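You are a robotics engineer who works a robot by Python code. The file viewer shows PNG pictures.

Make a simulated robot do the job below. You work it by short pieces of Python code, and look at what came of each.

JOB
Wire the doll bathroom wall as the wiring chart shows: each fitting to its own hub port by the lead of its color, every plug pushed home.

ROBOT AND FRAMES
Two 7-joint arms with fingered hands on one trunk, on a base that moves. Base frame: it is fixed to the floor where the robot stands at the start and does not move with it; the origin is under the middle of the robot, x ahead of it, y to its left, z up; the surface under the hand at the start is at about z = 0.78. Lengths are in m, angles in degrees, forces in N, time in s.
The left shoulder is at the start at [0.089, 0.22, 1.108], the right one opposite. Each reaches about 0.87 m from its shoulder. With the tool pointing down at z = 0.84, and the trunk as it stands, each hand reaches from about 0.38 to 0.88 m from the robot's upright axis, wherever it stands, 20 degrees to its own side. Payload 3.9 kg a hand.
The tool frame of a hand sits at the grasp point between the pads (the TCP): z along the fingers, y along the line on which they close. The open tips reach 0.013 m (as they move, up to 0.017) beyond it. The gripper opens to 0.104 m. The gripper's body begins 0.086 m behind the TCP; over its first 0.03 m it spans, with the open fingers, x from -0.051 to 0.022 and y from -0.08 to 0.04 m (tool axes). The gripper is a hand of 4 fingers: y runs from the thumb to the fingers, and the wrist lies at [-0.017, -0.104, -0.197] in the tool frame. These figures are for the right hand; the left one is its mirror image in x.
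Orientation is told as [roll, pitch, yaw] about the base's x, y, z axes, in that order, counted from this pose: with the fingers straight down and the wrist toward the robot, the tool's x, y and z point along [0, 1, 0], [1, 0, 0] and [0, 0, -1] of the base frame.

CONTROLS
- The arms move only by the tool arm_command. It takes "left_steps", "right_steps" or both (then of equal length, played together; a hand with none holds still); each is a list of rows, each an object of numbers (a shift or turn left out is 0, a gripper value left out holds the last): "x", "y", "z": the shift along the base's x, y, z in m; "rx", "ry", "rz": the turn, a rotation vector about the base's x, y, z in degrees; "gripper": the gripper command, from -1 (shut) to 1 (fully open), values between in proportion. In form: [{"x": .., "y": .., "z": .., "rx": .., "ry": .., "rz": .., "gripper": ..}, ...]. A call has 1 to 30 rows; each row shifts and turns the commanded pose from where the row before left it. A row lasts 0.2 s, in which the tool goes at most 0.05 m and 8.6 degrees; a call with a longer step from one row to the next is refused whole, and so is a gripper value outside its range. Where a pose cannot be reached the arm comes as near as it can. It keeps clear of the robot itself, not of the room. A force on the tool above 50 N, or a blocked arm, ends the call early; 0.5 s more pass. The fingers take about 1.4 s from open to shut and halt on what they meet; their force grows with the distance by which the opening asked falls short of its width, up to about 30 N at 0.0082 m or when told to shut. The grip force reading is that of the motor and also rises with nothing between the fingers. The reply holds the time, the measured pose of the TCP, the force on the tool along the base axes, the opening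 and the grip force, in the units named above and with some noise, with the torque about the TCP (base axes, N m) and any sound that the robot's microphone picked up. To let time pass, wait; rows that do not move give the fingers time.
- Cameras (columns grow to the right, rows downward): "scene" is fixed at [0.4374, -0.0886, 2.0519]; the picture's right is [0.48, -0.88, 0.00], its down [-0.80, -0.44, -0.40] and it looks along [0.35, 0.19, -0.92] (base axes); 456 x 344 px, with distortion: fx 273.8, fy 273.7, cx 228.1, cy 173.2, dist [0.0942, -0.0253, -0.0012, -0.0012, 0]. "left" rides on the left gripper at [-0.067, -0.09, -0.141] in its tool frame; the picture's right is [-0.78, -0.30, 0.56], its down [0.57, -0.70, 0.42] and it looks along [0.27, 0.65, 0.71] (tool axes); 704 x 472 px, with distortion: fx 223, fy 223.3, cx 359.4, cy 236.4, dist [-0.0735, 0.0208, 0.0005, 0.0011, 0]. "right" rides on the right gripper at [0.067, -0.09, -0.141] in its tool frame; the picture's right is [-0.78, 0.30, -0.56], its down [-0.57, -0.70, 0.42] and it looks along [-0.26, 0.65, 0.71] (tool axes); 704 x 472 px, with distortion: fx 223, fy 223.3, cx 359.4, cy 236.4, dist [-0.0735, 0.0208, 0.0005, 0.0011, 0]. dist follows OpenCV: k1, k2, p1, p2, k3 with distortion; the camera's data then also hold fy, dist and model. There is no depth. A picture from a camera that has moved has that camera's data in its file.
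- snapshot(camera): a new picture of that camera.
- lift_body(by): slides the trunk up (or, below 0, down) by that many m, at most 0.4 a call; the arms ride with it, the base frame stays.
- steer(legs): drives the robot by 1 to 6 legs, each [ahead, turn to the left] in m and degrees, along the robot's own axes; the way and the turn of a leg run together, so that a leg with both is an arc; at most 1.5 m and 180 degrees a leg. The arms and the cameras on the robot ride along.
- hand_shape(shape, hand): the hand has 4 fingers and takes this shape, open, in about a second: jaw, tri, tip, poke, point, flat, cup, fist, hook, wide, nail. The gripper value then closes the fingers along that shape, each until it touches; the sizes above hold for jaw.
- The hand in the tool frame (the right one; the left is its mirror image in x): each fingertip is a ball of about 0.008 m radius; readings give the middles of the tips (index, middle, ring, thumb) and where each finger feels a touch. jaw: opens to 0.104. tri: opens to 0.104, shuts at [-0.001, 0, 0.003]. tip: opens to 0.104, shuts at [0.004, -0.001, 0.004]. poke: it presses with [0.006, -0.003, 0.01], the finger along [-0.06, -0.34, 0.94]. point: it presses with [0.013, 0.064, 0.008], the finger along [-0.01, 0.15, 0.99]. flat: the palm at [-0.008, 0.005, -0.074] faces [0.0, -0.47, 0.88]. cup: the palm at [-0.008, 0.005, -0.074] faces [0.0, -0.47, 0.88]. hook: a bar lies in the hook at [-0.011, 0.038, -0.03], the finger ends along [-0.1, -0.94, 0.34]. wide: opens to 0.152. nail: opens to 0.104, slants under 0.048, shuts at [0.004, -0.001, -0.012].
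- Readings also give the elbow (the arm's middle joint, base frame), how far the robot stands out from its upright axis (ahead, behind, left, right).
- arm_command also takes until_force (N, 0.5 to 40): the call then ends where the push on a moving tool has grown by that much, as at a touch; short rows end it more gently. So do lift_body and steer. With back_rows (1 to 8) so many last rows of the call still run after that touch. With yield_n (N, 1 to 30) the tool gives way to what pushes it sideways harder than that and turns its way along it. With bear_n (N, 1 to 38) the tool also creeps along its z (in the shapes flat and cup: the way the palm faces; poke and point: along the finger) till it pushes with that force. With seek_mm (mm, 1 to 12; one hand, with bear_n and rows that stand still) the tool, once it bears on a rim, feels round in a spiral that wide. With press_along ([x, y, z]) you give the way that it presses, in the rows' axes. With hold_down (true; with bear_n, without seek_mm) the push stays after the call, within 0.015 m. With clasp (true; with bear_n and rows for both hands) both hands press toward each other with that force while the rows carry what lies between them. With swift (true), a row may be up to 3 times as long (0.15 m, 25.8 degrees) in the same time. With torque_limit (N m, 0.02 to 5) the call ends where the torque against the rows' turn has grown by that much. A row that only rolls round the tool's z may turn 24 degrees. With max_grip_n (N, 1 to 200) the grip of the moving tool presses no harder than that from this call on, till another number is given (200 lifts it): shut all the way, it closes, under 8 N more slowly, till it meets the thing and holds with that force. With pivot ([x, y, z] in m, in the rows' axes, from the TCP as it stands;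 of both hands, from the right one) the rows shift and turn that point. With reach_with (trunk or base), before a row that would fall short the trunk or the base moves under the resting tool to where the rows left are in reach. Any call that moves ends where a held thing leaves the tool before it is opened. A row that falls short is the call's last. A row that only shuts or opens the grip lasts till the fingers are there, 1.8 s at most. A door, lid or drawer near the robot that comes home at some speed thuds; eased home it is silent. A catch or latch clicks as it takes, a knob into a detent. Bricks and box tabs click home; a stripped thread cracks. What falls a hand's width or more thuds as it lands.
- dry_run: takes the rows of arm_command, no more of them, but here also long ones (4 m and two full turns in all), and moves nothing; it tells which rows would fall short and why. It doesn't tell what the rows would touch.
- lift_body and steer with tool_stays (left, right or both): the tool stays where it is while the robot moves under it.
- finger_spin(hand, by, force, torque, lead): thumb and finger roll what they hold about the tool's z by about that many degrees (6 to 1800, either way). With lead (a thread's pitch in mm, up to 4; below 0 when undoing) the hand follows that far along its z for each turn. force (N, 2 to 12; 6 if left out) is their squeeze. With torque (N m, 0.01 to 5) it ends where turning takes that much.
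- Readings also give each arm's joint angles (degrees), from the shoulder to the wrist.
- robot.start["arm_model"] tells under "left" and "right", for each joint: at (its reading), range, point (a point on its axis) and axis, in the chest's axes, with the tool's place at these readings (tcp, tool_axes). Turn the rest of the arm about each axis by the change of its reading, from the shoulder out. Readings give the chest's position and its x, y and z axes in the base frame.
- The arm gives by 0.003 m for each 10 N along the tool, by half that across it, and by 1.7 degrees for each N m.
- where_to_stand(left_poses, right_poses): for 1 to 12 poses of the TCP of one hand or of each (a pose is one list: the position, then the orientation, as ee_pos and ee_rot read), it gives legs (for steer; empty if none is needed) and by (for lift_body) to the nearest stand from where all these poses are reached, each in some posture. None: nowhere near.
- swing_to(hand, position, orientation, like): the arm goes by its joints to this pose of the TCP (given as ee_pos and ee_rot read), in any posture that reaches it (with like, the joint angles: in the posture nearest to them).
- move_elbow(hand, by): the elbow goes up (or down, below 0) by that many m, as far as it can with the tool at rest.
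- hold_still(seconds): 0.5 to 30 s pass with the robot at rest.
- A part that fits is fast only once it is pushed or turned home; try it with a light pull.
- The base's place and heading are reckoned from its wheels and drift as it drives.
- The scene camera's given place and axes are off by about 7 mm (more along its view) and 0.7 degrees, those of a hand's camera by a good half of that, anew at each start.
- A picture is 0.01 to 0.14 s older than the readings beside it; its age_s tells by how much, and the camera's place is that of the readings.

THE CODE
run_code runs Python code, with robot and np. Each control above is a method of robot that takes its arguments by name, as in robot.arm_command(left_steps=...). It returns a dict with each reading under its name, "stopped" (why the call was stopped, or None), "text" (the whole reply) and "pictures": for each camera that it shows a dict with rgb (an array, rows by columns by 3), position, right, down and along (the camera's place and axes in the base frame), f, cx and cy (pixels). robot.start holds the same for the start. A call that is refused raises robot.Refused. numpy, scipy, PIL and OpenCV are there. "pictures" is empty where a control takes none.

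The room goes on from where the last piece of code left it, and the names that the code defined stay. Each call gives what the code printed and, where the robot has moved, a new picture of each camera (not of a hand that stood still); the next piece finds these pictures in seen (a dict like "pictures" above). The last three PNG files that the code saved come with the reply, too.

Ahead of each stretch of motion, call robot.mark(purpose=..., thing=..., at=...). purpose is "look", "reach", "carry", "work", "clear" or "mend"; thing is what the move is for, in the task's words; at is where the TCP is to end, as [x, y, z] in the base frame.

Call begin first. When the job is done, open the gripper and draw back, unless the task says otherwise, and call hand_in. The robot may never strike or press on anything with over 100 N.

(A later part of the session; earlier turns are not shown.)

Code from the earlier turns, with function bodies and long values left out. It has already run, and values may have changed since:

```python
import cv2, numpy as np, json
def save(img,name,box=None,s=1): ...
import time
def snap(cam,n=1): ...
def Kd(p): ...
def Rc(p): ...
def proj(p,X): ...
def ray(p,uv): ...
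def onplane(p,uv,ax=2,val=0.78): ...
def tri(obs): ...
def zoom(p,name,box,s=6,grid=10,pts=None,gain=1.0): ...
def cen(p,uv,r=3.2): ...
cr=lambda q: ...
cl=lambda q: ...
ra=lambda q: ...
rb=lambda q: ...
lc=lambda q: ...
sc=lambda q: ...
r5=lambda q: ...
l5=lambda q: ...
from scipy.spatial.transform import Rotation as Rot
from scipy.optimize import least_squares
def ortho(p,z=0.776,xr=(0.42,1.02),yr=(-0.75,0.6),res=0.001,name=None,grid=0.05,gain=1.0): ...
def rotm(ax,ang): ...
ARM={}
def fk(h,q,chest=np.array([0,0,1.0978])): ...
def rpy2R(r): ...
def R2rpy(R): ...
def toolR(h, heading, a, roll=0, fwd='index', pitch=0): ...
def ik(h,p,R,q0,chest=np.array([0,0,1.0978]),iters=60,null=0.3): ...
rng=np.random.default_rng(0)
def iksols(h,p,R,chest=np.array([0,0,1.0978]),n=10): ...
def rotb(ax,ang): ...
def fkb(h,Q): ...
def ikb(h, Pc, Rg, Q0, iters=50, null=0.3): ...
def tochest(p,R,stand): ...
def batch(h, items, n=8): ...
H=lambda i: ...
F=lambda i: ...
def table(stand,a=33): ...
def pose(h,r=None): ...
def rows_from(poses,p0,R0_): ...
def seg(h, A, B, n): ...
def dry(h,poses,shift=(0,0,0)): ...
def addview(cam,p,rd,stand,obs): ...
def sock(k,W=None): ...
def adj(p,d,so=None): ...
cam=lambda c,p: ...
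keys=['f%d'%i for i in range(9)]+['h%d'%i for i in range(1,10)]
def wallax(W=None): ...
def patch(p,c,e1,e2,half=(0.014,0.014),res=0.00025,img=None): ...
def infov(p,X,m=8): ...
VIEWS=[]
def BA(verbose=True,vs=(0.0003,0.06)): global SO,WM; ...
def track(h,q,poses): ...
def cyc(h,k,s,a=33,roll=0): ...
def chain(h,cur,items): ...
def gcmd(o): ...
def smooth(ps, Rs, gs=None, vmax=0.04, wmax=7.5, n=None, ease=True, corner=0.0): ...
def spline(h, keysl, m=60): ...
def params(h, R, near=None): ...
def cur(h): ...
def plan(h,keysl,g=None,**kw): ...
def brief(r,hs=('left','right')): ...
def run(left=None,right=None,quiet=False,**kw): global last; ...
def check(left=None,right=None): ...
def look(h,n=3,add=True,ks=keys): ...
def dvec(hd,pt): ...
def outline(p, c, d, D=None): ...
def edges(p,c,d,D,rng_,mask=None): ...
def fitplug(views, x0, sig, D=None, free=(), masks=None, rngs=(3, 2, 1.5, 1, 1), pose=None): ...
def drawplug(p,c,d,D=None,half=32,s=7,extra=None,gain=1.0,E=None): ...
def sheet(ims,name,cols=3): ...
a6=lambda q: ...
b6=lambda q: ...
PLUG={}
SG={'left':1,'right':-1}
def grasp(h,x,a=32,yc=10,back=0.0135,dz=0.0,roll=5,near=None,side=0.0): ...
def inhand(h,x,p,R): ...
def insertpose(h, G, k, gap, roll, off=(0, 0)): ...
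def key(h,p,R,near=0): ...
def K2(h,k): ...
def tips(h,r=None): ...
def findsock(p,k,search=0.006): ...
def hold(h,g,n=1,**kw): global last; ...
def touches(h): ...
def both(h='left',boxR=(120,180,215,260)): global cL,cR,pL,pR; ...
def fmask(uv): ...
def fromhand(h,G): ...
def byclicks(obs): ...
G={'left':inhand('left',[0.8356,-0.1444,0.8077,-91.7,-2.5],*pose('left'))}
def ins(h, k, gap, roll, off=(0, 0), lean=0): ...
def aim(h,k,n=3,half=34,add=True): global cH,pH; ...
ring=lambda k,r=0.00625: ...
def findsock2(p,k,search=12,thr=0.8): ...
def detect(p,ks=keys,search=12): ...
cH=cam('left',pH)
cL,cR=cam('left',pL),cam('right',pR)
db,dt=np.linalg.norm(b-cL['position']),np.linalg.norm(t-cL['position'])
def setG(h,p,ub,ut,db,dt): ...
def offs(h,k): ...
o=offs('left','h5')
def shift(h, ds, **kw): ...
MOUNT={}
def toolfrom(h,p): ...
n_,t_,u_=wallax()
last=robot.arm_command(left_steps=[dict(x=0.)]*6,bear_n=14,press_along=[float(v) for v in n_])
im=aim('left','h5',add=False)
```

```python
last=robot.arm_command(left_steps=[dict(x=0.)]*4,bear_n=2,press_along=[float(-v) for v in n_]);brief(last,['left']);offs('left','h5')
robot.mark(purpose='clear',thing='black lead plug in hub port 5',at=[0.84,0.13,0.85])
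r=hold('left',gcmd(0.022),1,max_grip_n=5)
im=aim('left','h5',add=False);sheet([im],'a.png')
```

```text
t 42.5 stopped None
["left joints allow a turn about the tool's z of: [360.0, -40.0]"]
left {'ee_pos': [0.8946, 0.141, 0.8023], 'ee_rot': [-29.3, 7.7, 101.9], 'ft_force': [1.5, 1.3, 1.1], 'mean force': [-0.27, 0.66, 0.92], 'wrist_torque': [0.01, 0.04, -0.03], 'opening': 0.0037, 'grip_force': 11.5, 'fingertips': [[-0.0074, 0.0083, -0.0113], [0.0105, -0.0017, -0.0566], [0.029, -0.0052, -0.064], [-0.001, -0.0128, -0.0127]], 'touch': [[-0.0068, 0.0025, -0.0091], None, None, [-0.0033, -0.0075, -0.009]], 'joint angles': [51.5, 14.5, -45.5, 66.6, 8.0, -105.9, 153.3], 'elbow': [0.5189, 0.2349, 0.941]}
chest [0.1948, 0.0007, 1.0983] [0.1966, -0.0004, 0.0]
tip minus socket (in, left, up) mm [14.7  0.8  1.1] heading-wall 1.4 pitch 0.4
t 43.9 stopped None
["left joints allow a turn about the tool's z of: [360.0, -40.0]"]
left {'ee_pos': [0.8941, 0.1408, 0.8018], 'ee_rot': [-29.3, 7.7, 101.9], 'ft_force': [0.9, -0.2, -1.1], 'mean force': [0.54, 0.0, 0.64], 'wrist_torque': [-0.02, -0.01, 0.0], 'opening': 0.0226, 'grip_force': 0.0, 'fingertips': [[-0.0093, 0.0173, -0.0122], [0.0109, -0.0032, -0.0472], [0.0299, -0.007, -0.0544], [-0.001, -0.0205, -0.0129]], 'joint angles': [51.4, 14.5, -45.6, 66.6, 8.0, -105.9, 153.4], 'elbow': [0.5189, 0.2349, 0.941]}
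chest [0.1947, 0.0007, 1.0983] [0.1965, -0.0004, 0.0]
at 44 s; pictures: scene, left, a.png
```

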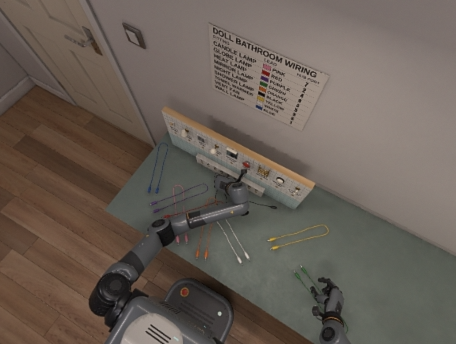

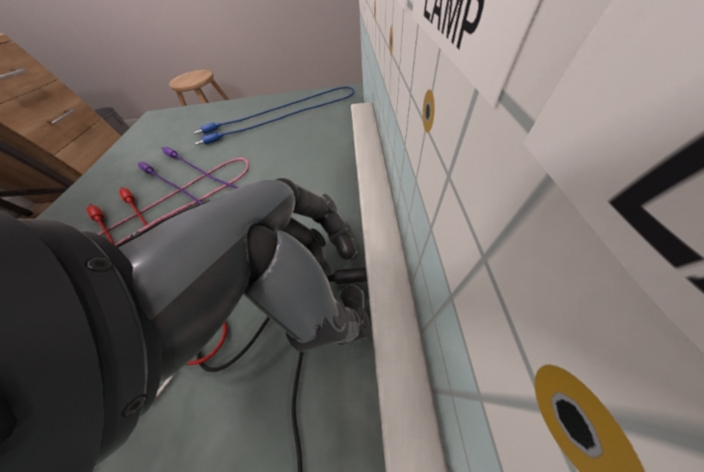

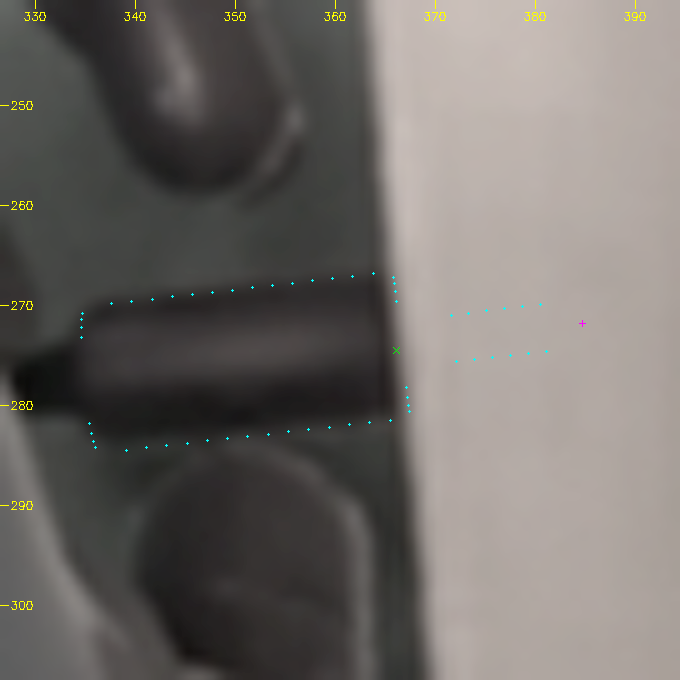

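```python
pR=look('right',add=False);cR=cam('right',pR)
x,D,sd,E=fitplug([cR],[0.8825,-0.133,0.787,-75.3,0],[0.004,0.004,0.0003,8,0.5]);print(x.round(4));PLUG['black1']=x
k=cur('left')
robot.mark(purpose='reach',thing='second black lead plug',at=[0.865,-0.118,0.815])
L=plan('left',[(k[0]+[-0.02,0,0.035],)+k[1:],([0.82,0.08,0.87],-10,28,-5),([0.82,-0.08,0.86],-60,25,0),([0.862,-0.122,0.818],-64,25,0)],vmax=0.04)
L=[(p,R,gcmd(0.022) if i<3 else gcmd(0.052)) for i,(p,R,_) in enumerate(L)]
print(len(L),check(L))
r=run(L);touches('left')
both(boxR=(120,165,215,245))
```

```text
[ 8.81600e-01 -1.33600e-01  7.86900e-01 -7.48021e+01  6.08000e-02]
13 every row is in reach
t 47.2 stopped None
["left joints allow a turn about the tool's z of: [130.0, -60.0]"]
left {'ee_pos': [0.859, -0.1237, 0.8187], 'ee_rot': [-24.9, -0.1, 25.8], 'ft_force': [0.6, 0.2, -0.7], 'wrist_torque': [0.01, 0.0, -0.01], 'opening': 0.0519, 'grip_force': 0.0, 'fingertips': [[-0.0095, 0.0337, -0.0097], [0.0115, -0.0033, -0.0466], [0.0303, -0.007, -0.053], [0.0002, -0.0334, -0.0112]], 'joint angles': [58.5, 11.9, -63.2, 76.2, 16.3, -74.1, 108.5], 'elbow': [0.5326, 0.2067, 0.9589]}
chest [0.1947, 0.0007, 1.0985] [0.1965, -0.0004, 0.0]
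tips [[0.8913, -0.1131, 0.8316], [0.8268, -0.1338, 0.8287]]
at 47 s; pictures: scene, left, a.png
```

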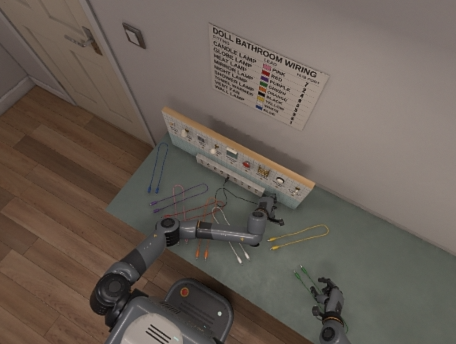

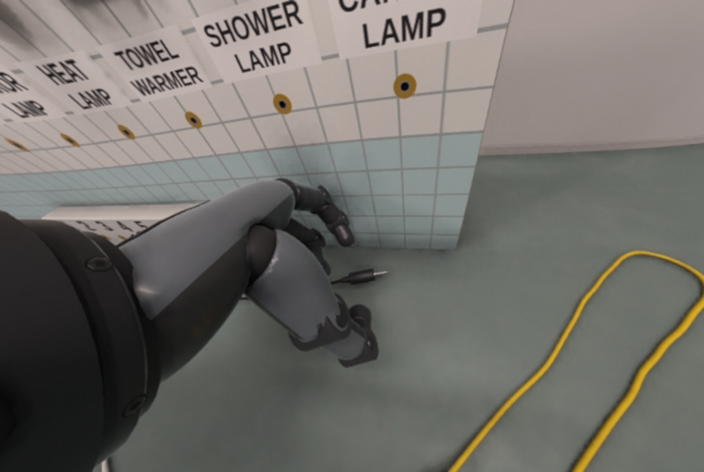

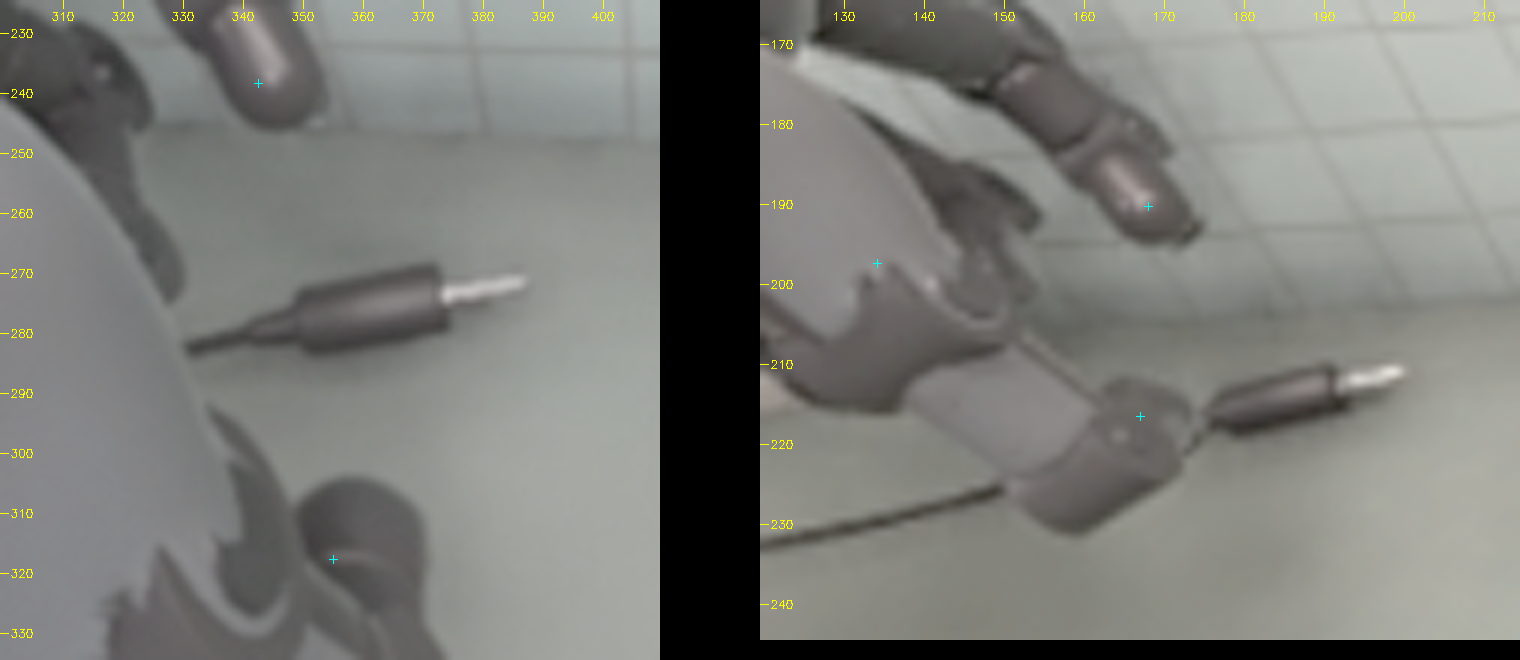

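```python
p_,R_=pose('left')
sheet([zoom(cL,None,(270,170,370,260),7,gain=1.8),zoom(cR,None,(110,140,190,210),9,gain=1.8)],'a.png')
x,D,sd,E=fitplug([cL,cR],PLUG['black1'],[0.004,0.004,0.001,8,0.5]);print(x.round(4));PLUG['black1']=x
```

```text
[  0.8846  -0.134    0.7851 -75.1901  -0.0879]
at 47 s; pictures: a.png
```

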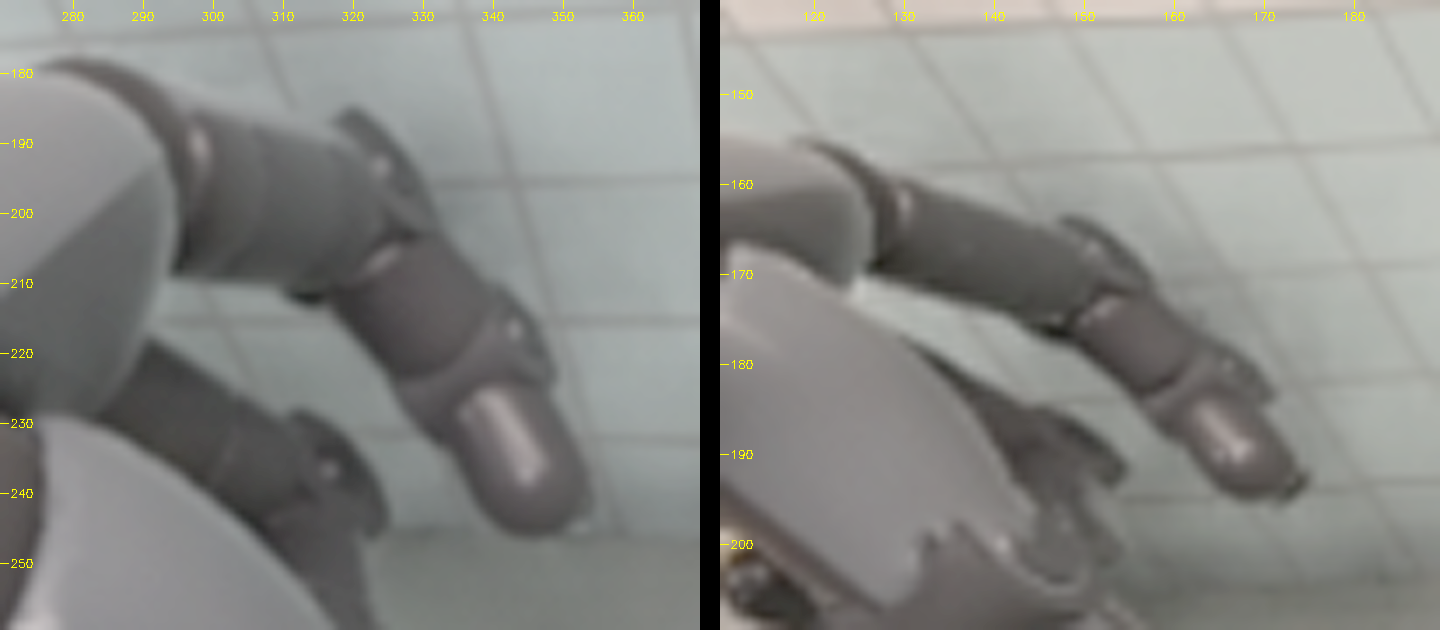

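```python
for nm,a,b in [('PIP',(150.5,171),(321,200)),('DIP',(164,183.5),(338,222)),('tip',(167.7,190.5),(344.5,238))]:
    X,e=tri([(cR,a),(cL,b)]);print(nm,X.round(4),(R_.T@(X-p_)).round(4),e,'wall gap',round((sock('f7')-X)@n_,4))
```

```text
PIP [ 0.9035 -0.0998  0.863 ] [-0.0167  0.0506 -0.0409] [array([ 0.6, -0.6]), array([-1. ,  1.2])] wall gap 0.0171
DIP [ 0.9013 -0.1082  0.8397] [-0.0129  0.0449 -0.0171] [array([ 0.6, -0.5]), array([-1. ,  1.1])] wall gap 0.019
tip [ 0.8895 -0.1148  0.8331] [-0.0108  0.0314 -0.0108] [array([ 0.5, -0.4]), array([-0.9,  0.9])] wall gap 0.0306
at 47 s; pictures: none, as the robot has not moved
```

```python
k=cur('left')
L=plan('left',[(k[0]+[0.0035,-0.002,-0.012],)+k[1:],(k[0]+[0.0035,-0.002,-0.0375],)+k[1:]],vmax=0.005,ease=False)
r=run(L,until_force=3,quiet=True);print(r['stopped']);touches('left')
k=cur('left')
if tips('left')[0][2]<0.797:
    L=plan('left',[(k[0]+[-0.008,-0.002,0.0],k[1]-4,k[2],k[3])],n=4,ease=False)
    L=[(p,R,gcmd(o)) for (p,R,_),o in zip(L,[0.044,0.036,0.028,0.021])]+[(L[-1][0],L[-1][1],None)]*2
    r=run(L);touches('left')
both()
```

```text
None
tips [[0.8967, -0.1139, 0.7937], [0.8322, -0.1347, 0.7908]]
t 50.9 stopped None
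["left joints allow a turn about the tool's z of: [120.0, -60.0]"]
left {'ee_pos': [0.8572, -0.1262, 0.7823], 'ee_rot': [-24.7, -0.2, 22.2], 'ft_force': [-0.5, -0.7, 0.5], 'mean force': [0.27, -0.23, 0.13], 'wrist_torque': [0.01, -0.03, 0.0], 'opening': 0.0241, 'grip_force': 2.3, 'fingertips': [[-0.0085, 0.0172, -0.0118], [0.0114, -0.0029, -0.0448], [0.0303, -0.007, -0.053], [-0.0018, -0.0211, -0.0129]], 'joint angles': [55.7, 11.6, -65.3, 73.7, 14.5, -67.8, 107.2], 'elbow': [0.5227, 0.2135, 0.9499]}
chest [0.1947, 0.0007, 1.0985] [0.1965, -0.0004, 0.0]
tips [[0.8741, -0.1223, 0.7966], [0.8362, -0.1307, 0.7947]]
at 51 s; pictures: scene, left, a.png
```

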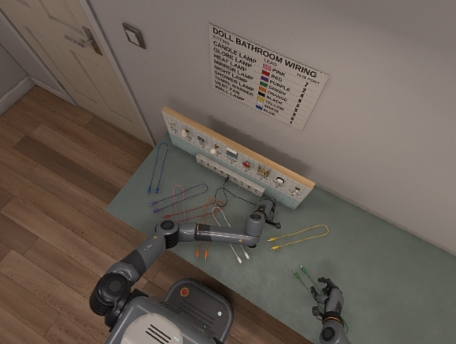

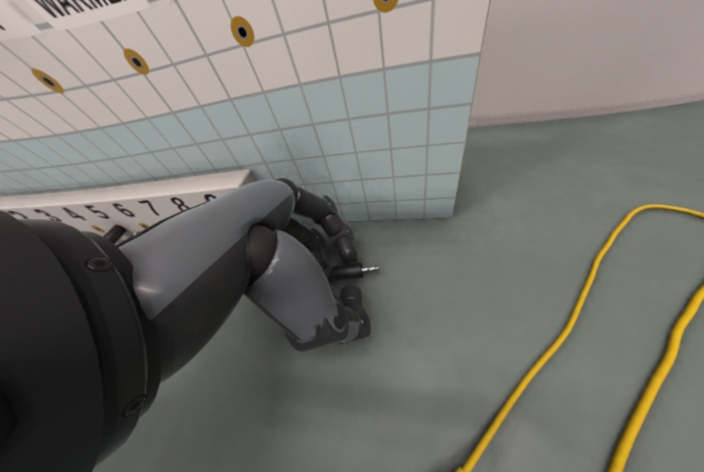

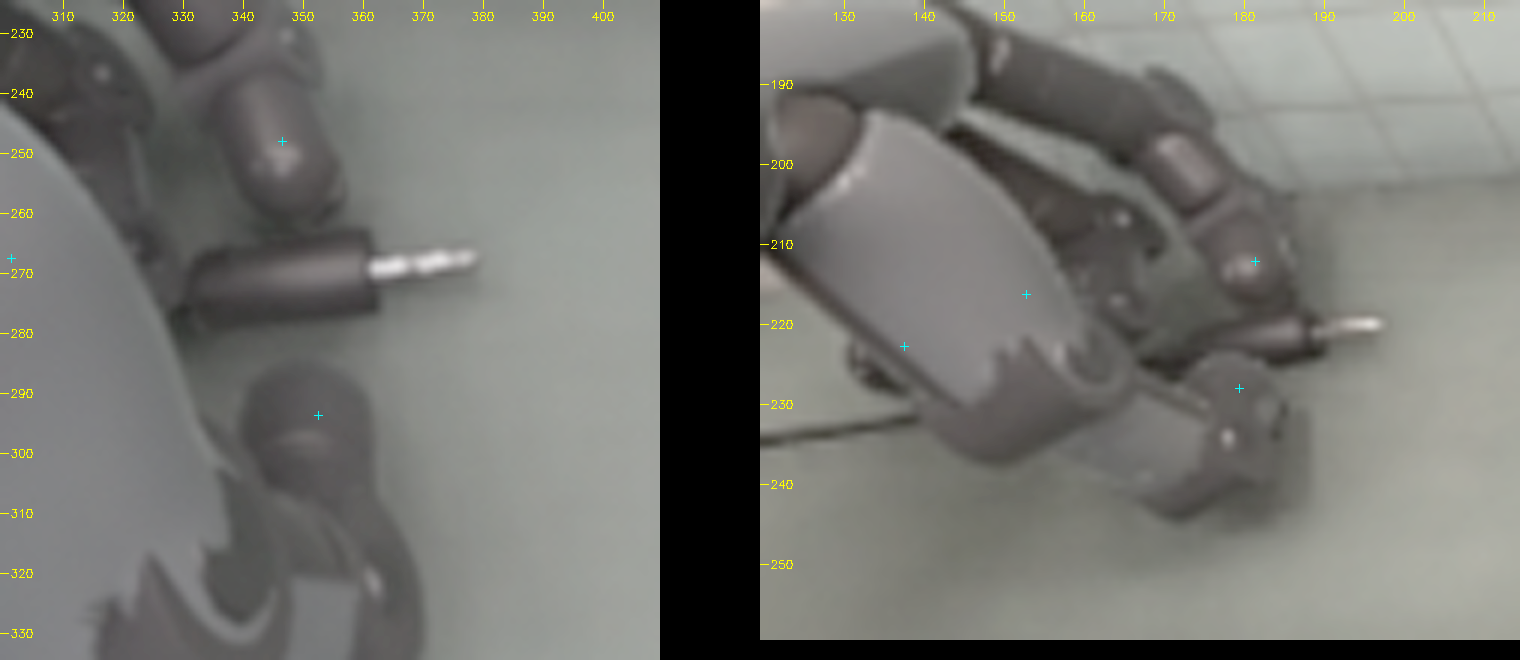

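```python
POSE={}
def pose(h,r=None):
    if r is None and h in POSE and POSE[h][0]==last['t']: return POSE[h][1].copy(),POSE[h][2].copy()
    r=r or last
    return np.array(r[h+'_ee_pos']),rpy2R(r[h+'_ee_rot'])
def tips(h,r=None):
    p,R=pose(h,r);return p+np.array((r or last)[h+'_fingertips'])@R.T
def see(h,n=2,add=True,ks=keys):
    # picture, camera pose refined on the sockets, and the tool's pose from it
    p=snap(h,n);c=cam(h,p);o=detect(c,ks,search=8)
    if o:
        X=[sock(k) for k in o];uv=np.array(list(o.values()));sg=np.r_[[0.0007]*3,[np.radians(0.08)]*3]
        s=least_squares(lambda d:np.r_[(proj(adj(c,d),X)-uv).ravel()/0.25,d/sg],np.zeros(6),loss='cauchy',f_scale=2,x_scale=sg)
        e=np.linalg.norm(proj(adj(c,s.x),X)-uv,axis=1);print(h,'sockets',{k:round(v,1) for k,v in zip(o,e)},'shift mm',(s.x[:3]*1e3).round(1))
        if add: addview(h,p,last,1,{k:v for (k,v),ee in zip(o.items(),e) if ee<1})
        c=adj(c,s.x)
    P_,R=toolfrom(h,p);dR=Rc(c)@Rc(cam(h,p)).T
    POSE[h]=(last['t'],np.array(c['position'])+dR@(P_-cam(h,p)['position']),dR@R)
    return c
for h in MOUNT: MOUNT[h]=(np.array([-0.067*SG[h],-0.09,-0.1415]),MOUNT[h][1])
BA(vs=(0.0007,0.08))
ZP=0.7862;ZT=0.780
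PT={'left':np.array([-0.0046,-0.0025,-0.0126]),'right':np.array([0.0046,-0.0025,-0.0126])}
c=see('left')
def fromclicks(c,ub,ut):
    b,t=onplane(c,[ub,ut],2,ZP);d=t-b;return np.r_[b,np.degrees(np.arctan2(d[1],d[0])),0]
x,D,sd,E=fitplug([c],fromclicks(c,(361.3,269.5),(379,267.5)),[0.003,0.003,0.0001,6,0.1]);print(x.round(4),sd.round(4))
sheet([drawplug(c,x[:3],dvec(x[3],x[4]),D,half=30,gain=1.6,s=8)],'b.png')
g=grasp('left',x,a=30,yc=7,back=0.0145,dz=0.002,roll=3);print(g,cur('left'))
```

```text
wall [ 9.292e-01  1.380e-01 -2.030e+00  7.610e-02  9.313e-01  2.390e-02
  3.800e-02  8.130e-01 -1.000e-04] +- [0.0007 0.0006 0.0929 0.0001 0.0013 0.0002 0.0001 0.0014 0.0001]
left [ 4.7  1.6 -0.5] [ 0.27  0.12 -0.13] +- [0.6 0.8 1.1] [0.07 0.06 0.07]
right [-0.9  1.5 -1.5] [-0.13 -0.22  0.09] +- [1.  1.1 1.3] [0.1  0.1  0.09]
so [-0.1  0.8  0.1] [-0.   -0.05 -0.02]
rms px [0.05, 0.04, 0.07, 0.05, 0.07, 0.07, 0.04, 0.09, 0.04, 0.07]
dv [(0.2, 0.03), (0.2, 0.06), (0.5, 0.05), (0.2, 0.04), (0.9, 0.07), (0.1, 0.02), (1.2, 0.06), (0.7, 0.06), (0.7, 0.02), (0.3, 0.05)]
left sockets {'f5': np.float64(0.1), 'f6': np.float64(0.1), 'f7': np.float64(0.1), 'h6': np.float64(1.9)} shift mm [ 0.8 -1.2 -0.9]
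[ 8.61700e-01 -1.34600e-01  7.86200e-01 -8.43602e+01 -9.00000e-04] [1.000e-04 1.000e-04 1.000e-04 5.985e-01 1.000e-01]
(array([ 0.86251924, -0.12206413,  0.77717535]), np.float64(-77.36019344739012), 30, -3) (array([ 0.85647774, -0.12679816,  0.78048558]), np.float64(-67.84213878647823), np.float64(24.80480331356267), np.float64(0.3432637965414404))
at 51 s; pictures: b.png
```

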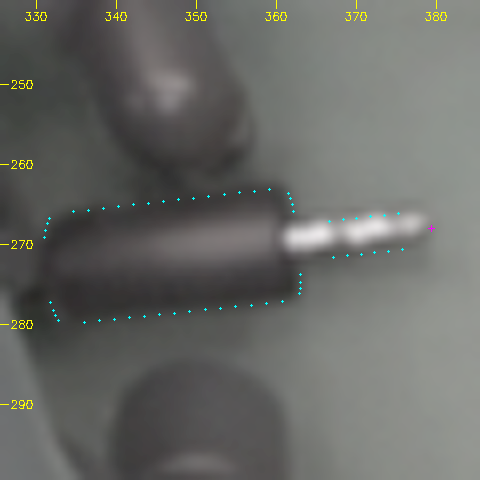

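```python
DOWN=[0,0,-1]
def pinch(h,g,lift=0.02,quiet=True):
    L=plan(h,[g],vmax=0.005,wmax=4,ease=False)
    r=run(**{h:L},until_force=3,quiet=True);print(r['stopped'])
    r=run(**{h:[pose(h)+(None,)]*2},bear_n=3,press_along=DOWN,quiet=True);touches(h)
    r=hold(h,-1,1,max_grip_n=5,bear_n=3,press_along=DOWN);touches(h)
g=grasp('left',x,a=30,yc=9,back=0.0145,dz=0.002,roll=3,side=-0.003)
pinch('left',g)
c=see('left',add=False)
sheet([zoom(c,None,(315,240,400,320),8,gain=1.8)],'a.png')
```

```text
None
tips [[0.8788, -0.1191, 0.7895], [0.842, -0.1203, 0.79]]
touch 2 [ 0.8736 -0.0716  0.7794]
touch 3 [ 0.8445 -0.1189  0.7794]
t 54.8 stopped None
["left joints allow a turn about the tool's z of: [100.0, -70.0]"]
left {'ee_pos': [0.8608, -0.1226, 0.7762], 'ee_rot': [-29.7, 3.2, 14.5], 'ft_force': [-0.4, -0.8, 3.6], 'wrist_torque': [0.03, 0.05, -0.02], 'opening': 0.0069, 'grip_force': 5.0, 'fingertips': [[-0.0079, 0.0077, -0.0118], [0.0109, -0.0024, -0.051], [0.0297, -0.0065, -0.058], [-0.0009, -0.0143, -0.013]], 'touch': [[-0.0047, 0.003, -0.0081], None, None, [0.0, -0.0084, -0.0074]], 'joint angles': [54.1, 16.2, -63.8, 75.9, 21.2, -57.5, 100.7], 'elbow': [0.5227, 0.2356, 0.9469]}
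chest [0.1943, 0.0006, 1.0984] [0.1965, -0.0004, 0.0]
tips [[0.8693, -0.1215, 0.7899], [0.8462, -0.1205, 0.7887]]
touch 0 [ 0.8642 -0.1218  0.7854]
touch 3 [ 0.8521 -0.1211  0.7831]
left sockets {'h6': np.float64(0.1)} shift mm [0.2 0.9 0.3]
at 55 s; pictures: scene, left, a.png
```

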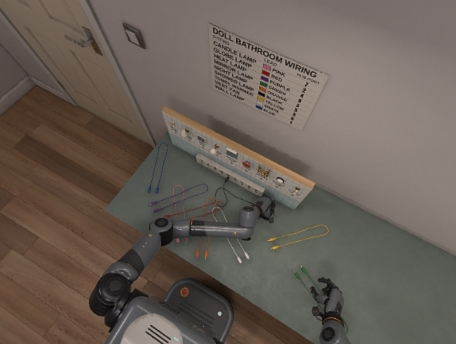

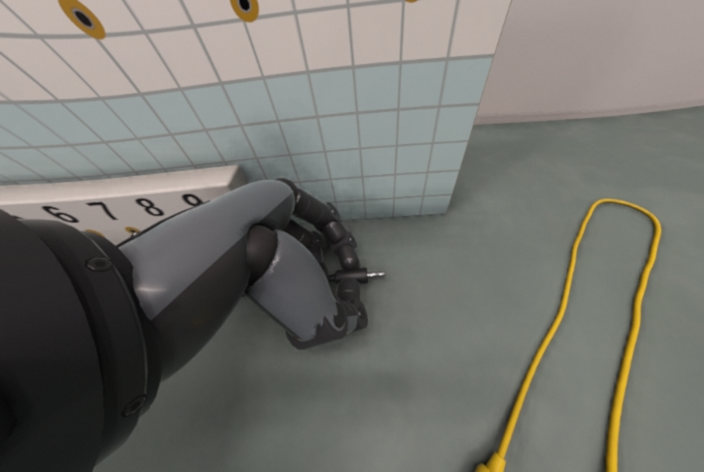

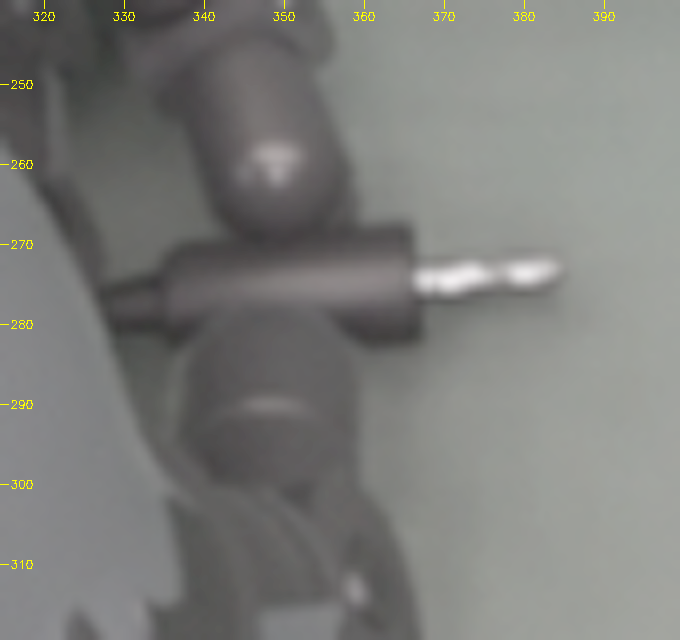

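```python
print('old',G['left'])
x=fromclicks(c,(366.5,274.7),(385.0,273.3));G['left']=inhand('left',x,*pose('left'));print(x,G['left'])
p,R=ins('left','f7',0.022,28);kp=key('left',p,R)
ph,Rh=ins('left','f7',0,28);print('lens at home',ph+Rh@MOUNT['left'][0],sock('f7'))
k=cur('left')
up=[(k[0]+[0,0,z],toolR('left',*k[1:]),None) for z in (0.008,0.016,0.026)]
ps,Rs=spline('left',[(k[0]+[0,0,0.026],)+k[1:],(k[0]+[-0.03,0.0,0.08],k[1]+25,k[2],k[3]),(kp[0]+[-0.06,0,0.0],kp[1]-8,kp[2],kp[3]),kp])
L=up+smooth(ps,Rs,vmax=0.03,wmax=7)
print(len(L),check(L+[(ph,Rh,None)]))
print(np.array([w[0]+w[1]@MOUNT['left'][0] for w in L]).round(3)[-8:])
```

```text
old (array([-0.01478736, -0.00567045, -0.0039992 ]), array([-0.84055509, -0.21618163,  0.49672191]))
[  0.85631254  -0.13377215   0.7862     -90.74518911   0.        ] (array([-0.01396507, -0.00572816, -0.00382427]), array([-0.83092813, -0.26347979,  0.49003759]))
lens at home [ 0.91956189 -0.09917192  1.10091206] [ 0.92107758 -0.09012105  0.93125112]
18 every row is in reach
[[ 0.804 -0.153  1.057]
 [ 0.813 -0.145  1.067]
 [ 0.823 -0.136  1.076]
 [ 0.832 -0.125  1.084]
 [ 0.841 -0.114  1.092]
 [ 0.855 -0.103  1.099]
 [ 0.883 -0.099  1.101]
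 [ 0.898 -0.098  1.101]]
at 55 s; pictures: scene
```

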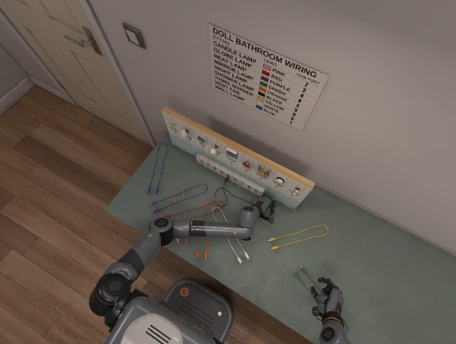

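```python
robot.mark(purpose='carry',thing='black lead plug to shower lamp socket',at=[float(v) for v in kp[0]])
L=[(p,R,-1) for p,R,_ in L]
r=run(L[:3],quiet=True);print(r['stopped'],r['left_opening'],r['left_grip_force'])
if r['stopped'] is None:
    ps,Rs=spline('left',[cur('left'),(k[0]+[-0.03,0.0,0.08],k[1]+25,k[2],k[3]),(kp[0]+[-0.06,0,0.0],kp[1]-8,kp[2],kp[3]),kp])
    r=run([(p,R,-1) for p,R,_ in smooth(ps,Rs,vmax=0.03,wmax=7)],max_grip_n=12)
cL=see('left');cR=see('right')
x=fromhand('left',G['left']);offs('left','f7')
sheet([drawplug(q,x[:3],dvec(x[3],x[4]),half=34,s=10,extra=[sock('f7')],gain=1.3) for q in (cL,cR)],'a.png')
```

```text
None 0.0058 3.7
t 59.5 stopped None
["left joints allow a turn about the tool's z of: [260.0, -10.0]"]
left {'ee_pos': [0.8874, -0.0915, 0.9215], 'ee_rot': [-22.8, 26.9, 105.2], 'ft_force': [0.1, 1.8, 0.0], 'wrist_torque': [0.0, 0.01, -0.02], 'opening': 0.0041, 'grip_force': 5.8, 'fingertips': [[-0.0078, 0.0068, -0.0119], [0.0109, -0.0013, -0.0579], [0.0303, -0.0038, -0.0635], [-0.0011, -0.0139, -0.0132]], 'touch': [[-0.0036, 0.0023, -0.0085], None, None, [-0.0032, -0.0084, -0.0086]], 'joint angles': [82.8, -2.8, -50.8, 44.3, 41.7, -103.0, 170.4], 'elbow': [0.5485, 0.107, 1.0672]}
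chest [0.195, -0.0001, 1.1014] [0.1965, -0.0004, 0.0]
right sockets {'f8': np.float64(0.3), 'h6': np.float64(0.1), 'h8': np.float64(0.0), 'h9': np.float64(0.1)} shift mm [ 1.  -0.7 -0.1]
tip minus socket (in, left, up) mm [-8.5 -0.   0.9] heading-wall 0.1 pitch 0.2
at 59 s; pictures: scene, left, a.png
```

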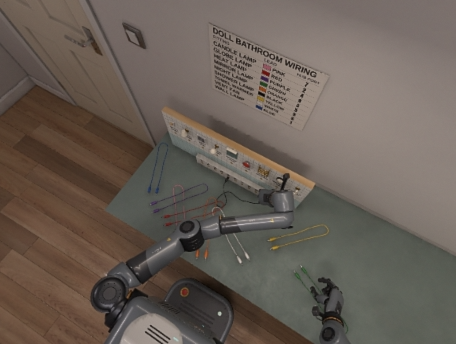

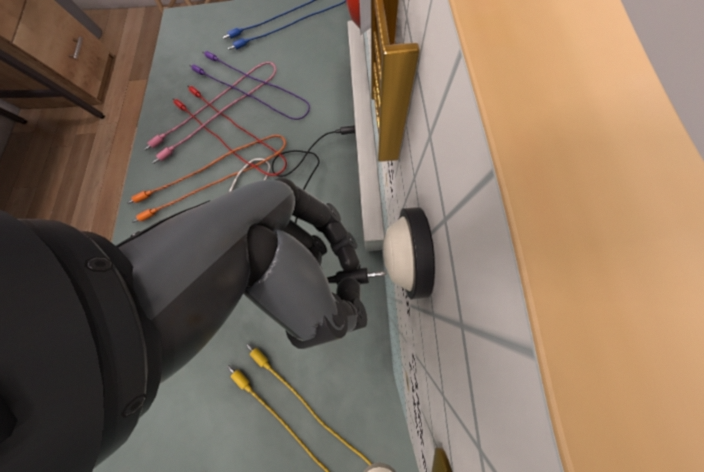

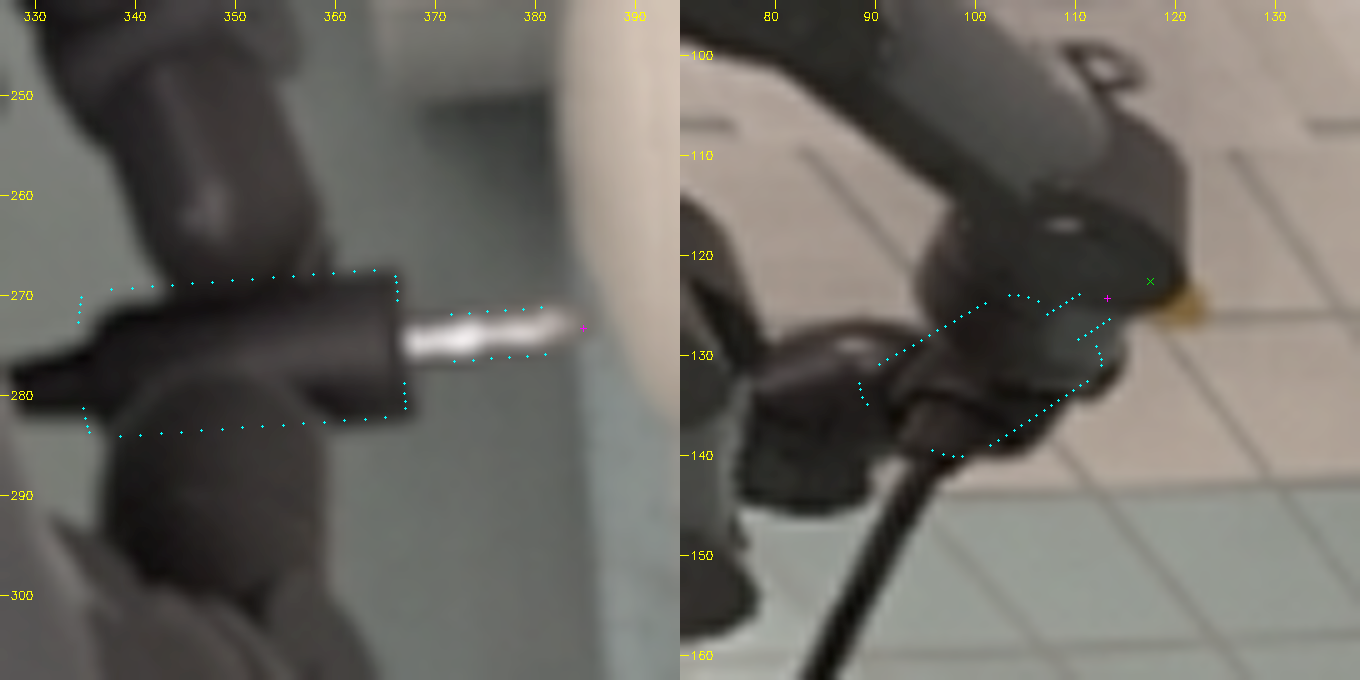

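```python
cL=see('left',n=6,add=False);cR=see('right',n=6,add=False)
sheet([zoom(cL,None,(320,250,400,300),12,gain=2.2),zoom(cR,None,(70,105,130,165),11,gain=2.4)],'a.png',2)
zoom(cR,'b.png',(0,60,260,280),4,gain=1.3)
```

```text
right sockets {'f8': np.float64(0.3), 'h6': np.float64(0.1), 'h8': np.float64(0.0), 'h9': np.float64(0.1)} shift mm [ 1.  -0.7 -0.1]
at 59 s; pictures: a.png, b.png
```

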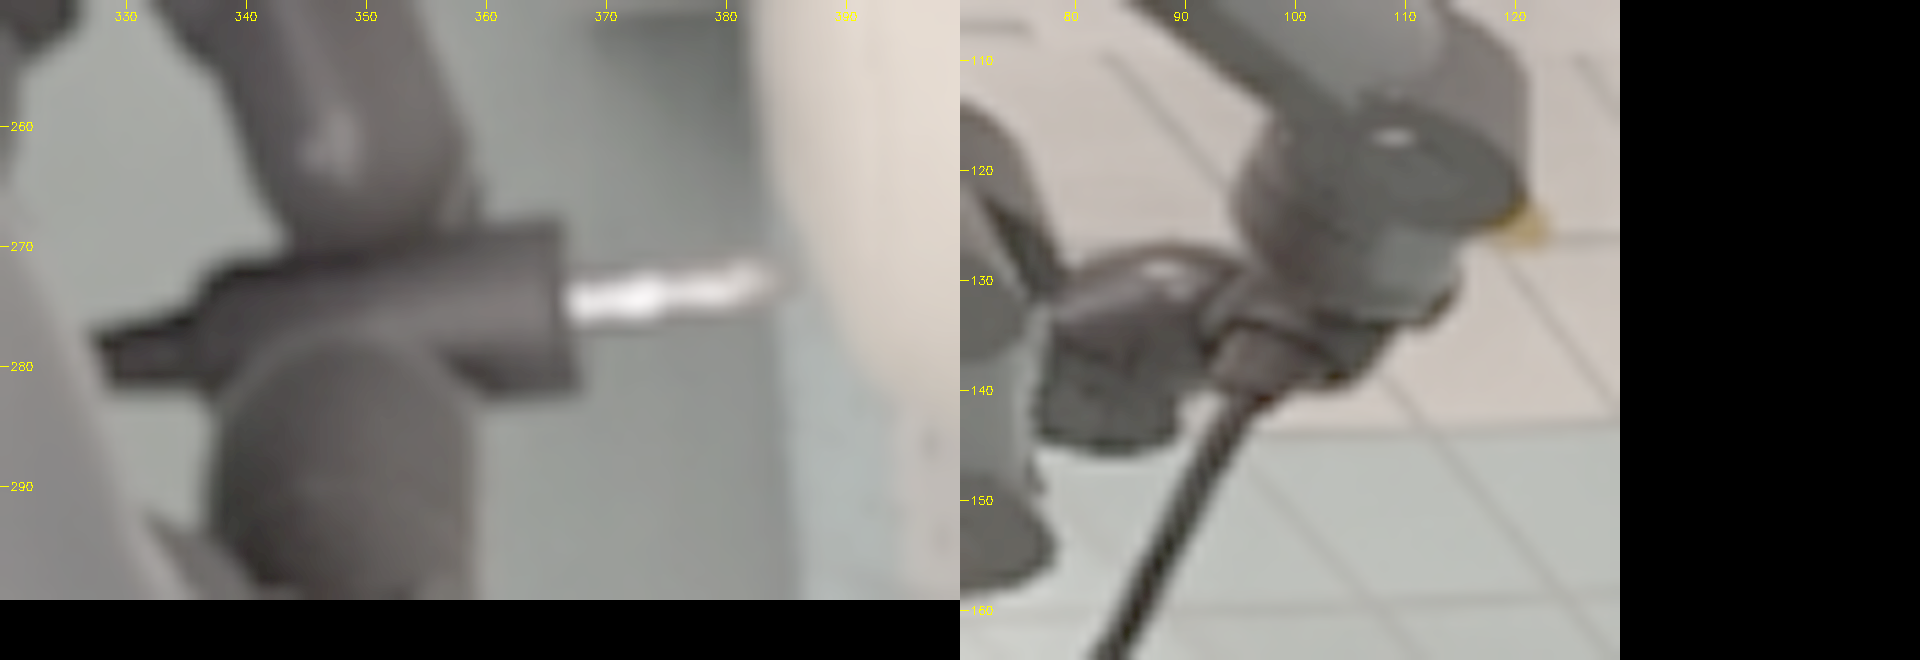

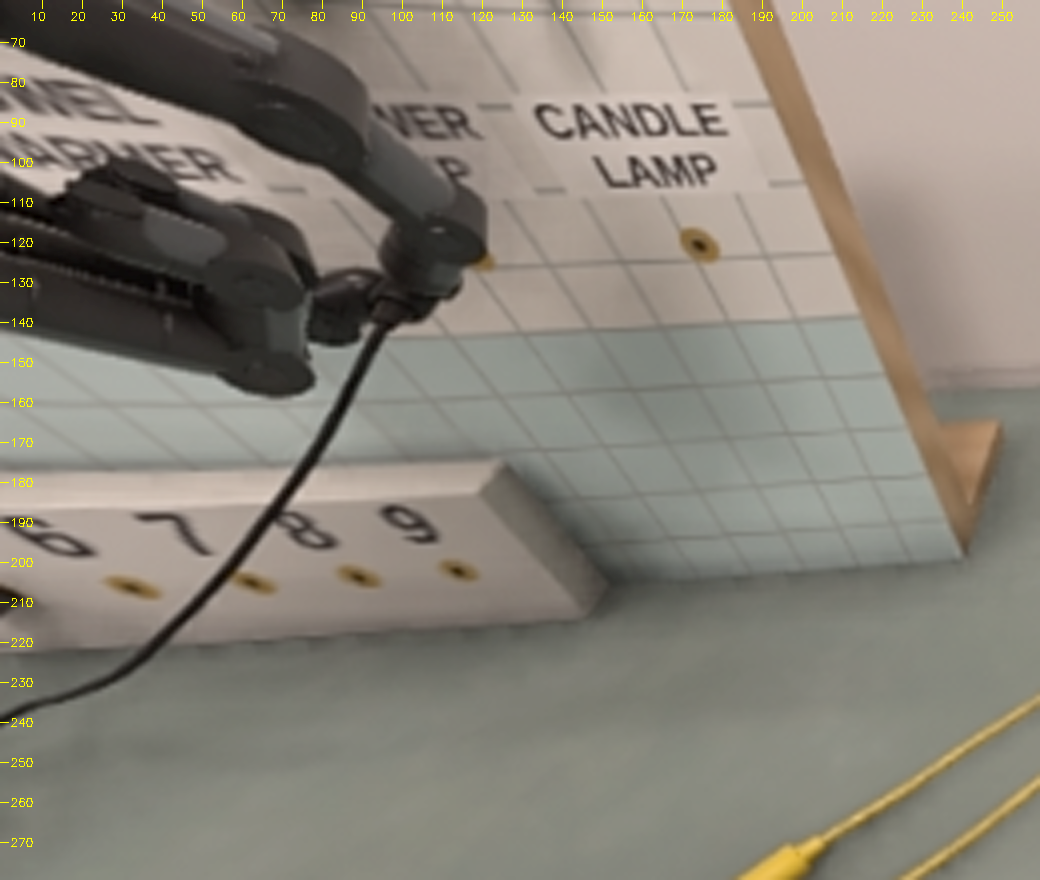

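```python
x=fromhand('left',G['left']);d=dvec(x[3],x[4])
for nm,s,a,b in [('rear face',0.0235,(336.8,278.3),(99.3,135.2)),('relief end',0.0325,(326.5,279.8),(95.3,140.3))]:
    X,e=tri([(cL,a),(cR,b)]);print(nm,X.round(4),e,'minus predicted',((X-(x[:3]-s*d))*1e3).round(1))
ims=[]
for pt in [0,10,18]:
    dd=dvec(x[3],pt);c_=x[:3]-0.0135*d+0.0135*dd
    ims+=[drawplug(q,c_,dd,half=34,s=7,extra=[c_-0.0235*dd,c_-0.0325*dd],gain=2.2) for q in (cL,cR)]
sheet([ims[0],ims[2],ims[4],ims[1],ims[3],ims[5]],'a.png')
```

```text
rear face [ 0.8769 -0.0907  0.9318] [array([1.1, 1.2]), array([-1.4,  0.1])] minus predicted [ 1.6 -2.1 -0.1]
relief end [ 0.868  -0.0902  0.9293] [array([0.4, 0.5]), array([-0.6,  0. ])] minus predicted [ 1.7 -1.9 -2.6]
at 59 s; pictures: a.png
```

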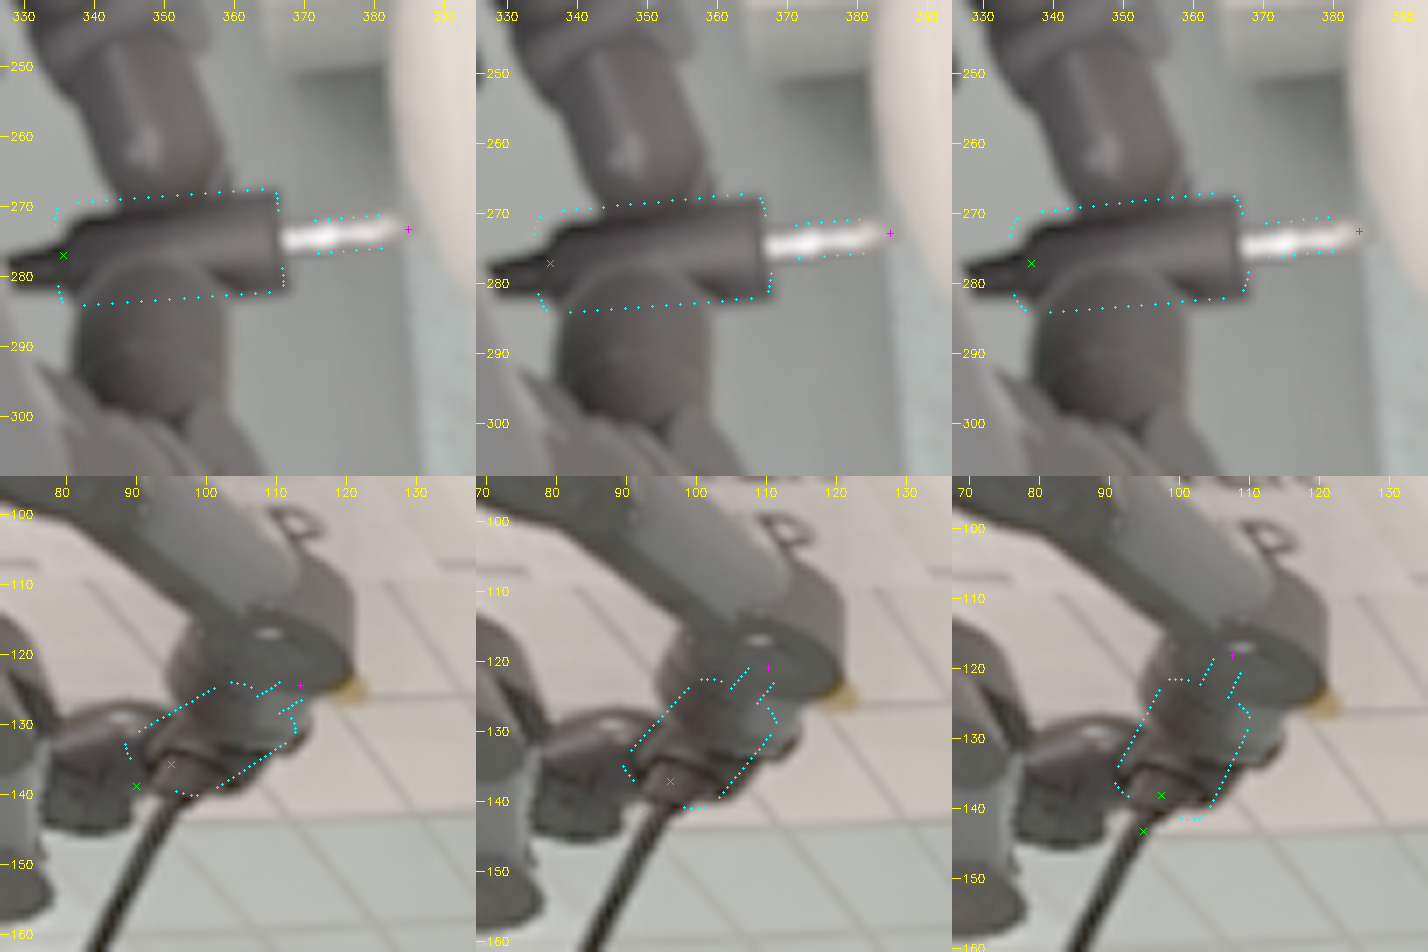

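```python
SPH=np.array([[0,0.02,-0.005,0.025],[0,-0.025,-0.01,0.025],[-0.012,0.02,-0.06,0.042],[0,-0.05,-0.05,0.025],[-0.015,-0.03,-0.11,0.05],[-0.017,-0.104,-0.197,0.06],[0.07,-0.10,-0.155,0.028]])
def spheres(h,P_,R,pts):
    S=SPH[:,:3]*[-SG[h],1,1]
    C=P_[:,None]+np.einsum('nij,kj->nki',R,S)
    C=np.concatenate([C,pts[:,3:5],(pts[:,4:5]+pts[:,5:6])/2,(pts[:,3:4]+pts[:,1:2])/2],1)
    return C,np.r_[SPH[:,3],0.065,0.055,0.055,0.06]
def obs_search(h,targets,others,q0,N=300000,spread=None,az=33,el=22,top=6,wq=0.0015,iters=3):
    CHs=np.array(last['chest position']);lo,hi=ARM[h]['rng'].T;q0=np.array(q0,float)
    best=None
    for it in range(iters):
        Q=rng.uniform(lo+8,hi-8,size=(N,7)) if it==0 else np.clip(best[rng.integers(len(best),size=N)]+rng.normal(size=(N,7))*(12 if it==1 else 4),lo+8,hi-8)
        P_,R,pts,_=fkb(h,Q);P_=P_+CHs;pts=pts+CHs
        C,rad=spheres(h,P_,R,pts)
        pen=np.clip(0.81+rad-C[...,2],0,None).sum(1)
        wallx=np.where((C[...,1]+rad>-0.24)&(C[...,2]-rad<1.10),np.where(C[...,2]+rad>0.98,0.865,0.85),1.0)
        pen+=np.clip(C[...,0]+rad-wallx,0,None).sum(1)
        pen+=np.clip(0.16+rad-np.hypot(C[...,0]-CHs[0],C[...,1]),0,None)[:,:10].sum(1)
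        for oc,orad in others: pen+=np.clip(0.04+rad[None,:,None]+orad[None,None]-np.linalg.norm(C[:,:,None]-oc[None,None],axis=3),0,None).sum((1,2)) if it else 0
        cp=P_+R@MOUNT[h][0];Rcam=R@MOUNT[h][1];res_=1e9
        for T in targets:
            v=T-cp;c=np.einsum('nji,nj->ni',Rcam,v);z=np.maximum(c[:,2],0.02);a=c[:,0]/z*(-SG[h]);b=c[:,1]/z
            pen+=0.1*(np.clip(np.abs(a)-1.4,0,3)+np.clip(np.abs(b)-0.9,0,3)+np.clip(np.minimum(a+0.2,b+0.38),0,3))+(c[:,2]<0.02)
            lat=v[:,1]*(-SG[h])
            pen+=0.004*(np.clip(np.degrees(np.arctan2(v[:,0],lat))-az,0,None)+np.clip(np.degrees(np.arctan2(-v[:,2],lat))-el,0,None))
            res_=np.minimum(res_,0.223/z)
        cost=pen*30-np.minimum(res_,1.0)+wq*np.linalg.norm(Q-q0,axis=1)
        j=np.argsort(cost)[:200 if it==0 else 40];best=Q[j];N=60000
    for i in j[:top]: print(Q[i].round().astype(int),'pen %.3f px/mm %.2f'%(pen[i],res_[i]),'tcp',P_[i].round(3),np.round(params(h,R[i])),'cam',cp[i].round(3),'elbow',pts[i,3].round(2))
    return Q[j[0]],P_[j[0]],R[j[0]]
def armsph(h,q):
    P_,R,pts,_=fkb(h,np.array([q],float));CHs=np.array(last['chest position']);C,rad=spheres(h,P_+CHs,R,pts+CHs);return C[0],rad
t0=time.time()
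q,P_,R=obs_search('right',[sock('f7')-0.012*n_],[armsph('left',last['left_joint angles'])],last['right_joint angles'],wq=0.003)
print(time.time()-t0)
```

```text
[  77  103 -113  101  -25   17 -146] pen 0.000 px/mm 1.00 tcp [ 0.766 -0.37   0.867] [46. 53. 33.] cam [ 0.715 -0.421  1.033] elbow [ 0.33 -0.5   1.18]
[  78  101 -113   99  -24   11 -147] pen 0.000 px/mm 1.05 tcp [ 0.793 -0.376  0.876] [44. 54. 27.] cam [ 0.727 -0.416  1.039] elbow [ 0.34 -0.5   1.18]
[  78   98 -113  101  -22    9 -152] pen 0.000 px/mm 1.04 tcp [ 0.795 -0.334  0.872] [50. 54. 26.] cam [ 0.73  -0.378  1.034] elbow [ 0.35 -0.5   1.18]
[  72  102 -111  103  -17   15 -152] pen 0.000 px/mm 1.03 tcp [ 0.761 -0.351  0.849] [47. 54. 35.] cam [ 0.713 -0.411  1.013] elbow [ 0.33 -0.5   1.17]
[  76  100 -109   97  -25   13 -147] pen 0.000 px/mm 1.03 tcp [ 0.806 -0.377  0.885] [46. 54. 26.] cam [ 0.738 -0.416  1.048] elbow [ 0.34 -0.5   1.18]
[  74  101 -110  100  -23   18 -153] pen 0.000 px/mm 1.04 tcp [ 0.769 -0.35   0.858] [51. 52. 31.] cam [ 0.721 -0.401  1.025] elbow [ 0.34 -0.5   1.17]
6.611448764801025
at 59 s; pictures: none, as the robot has not moved
```

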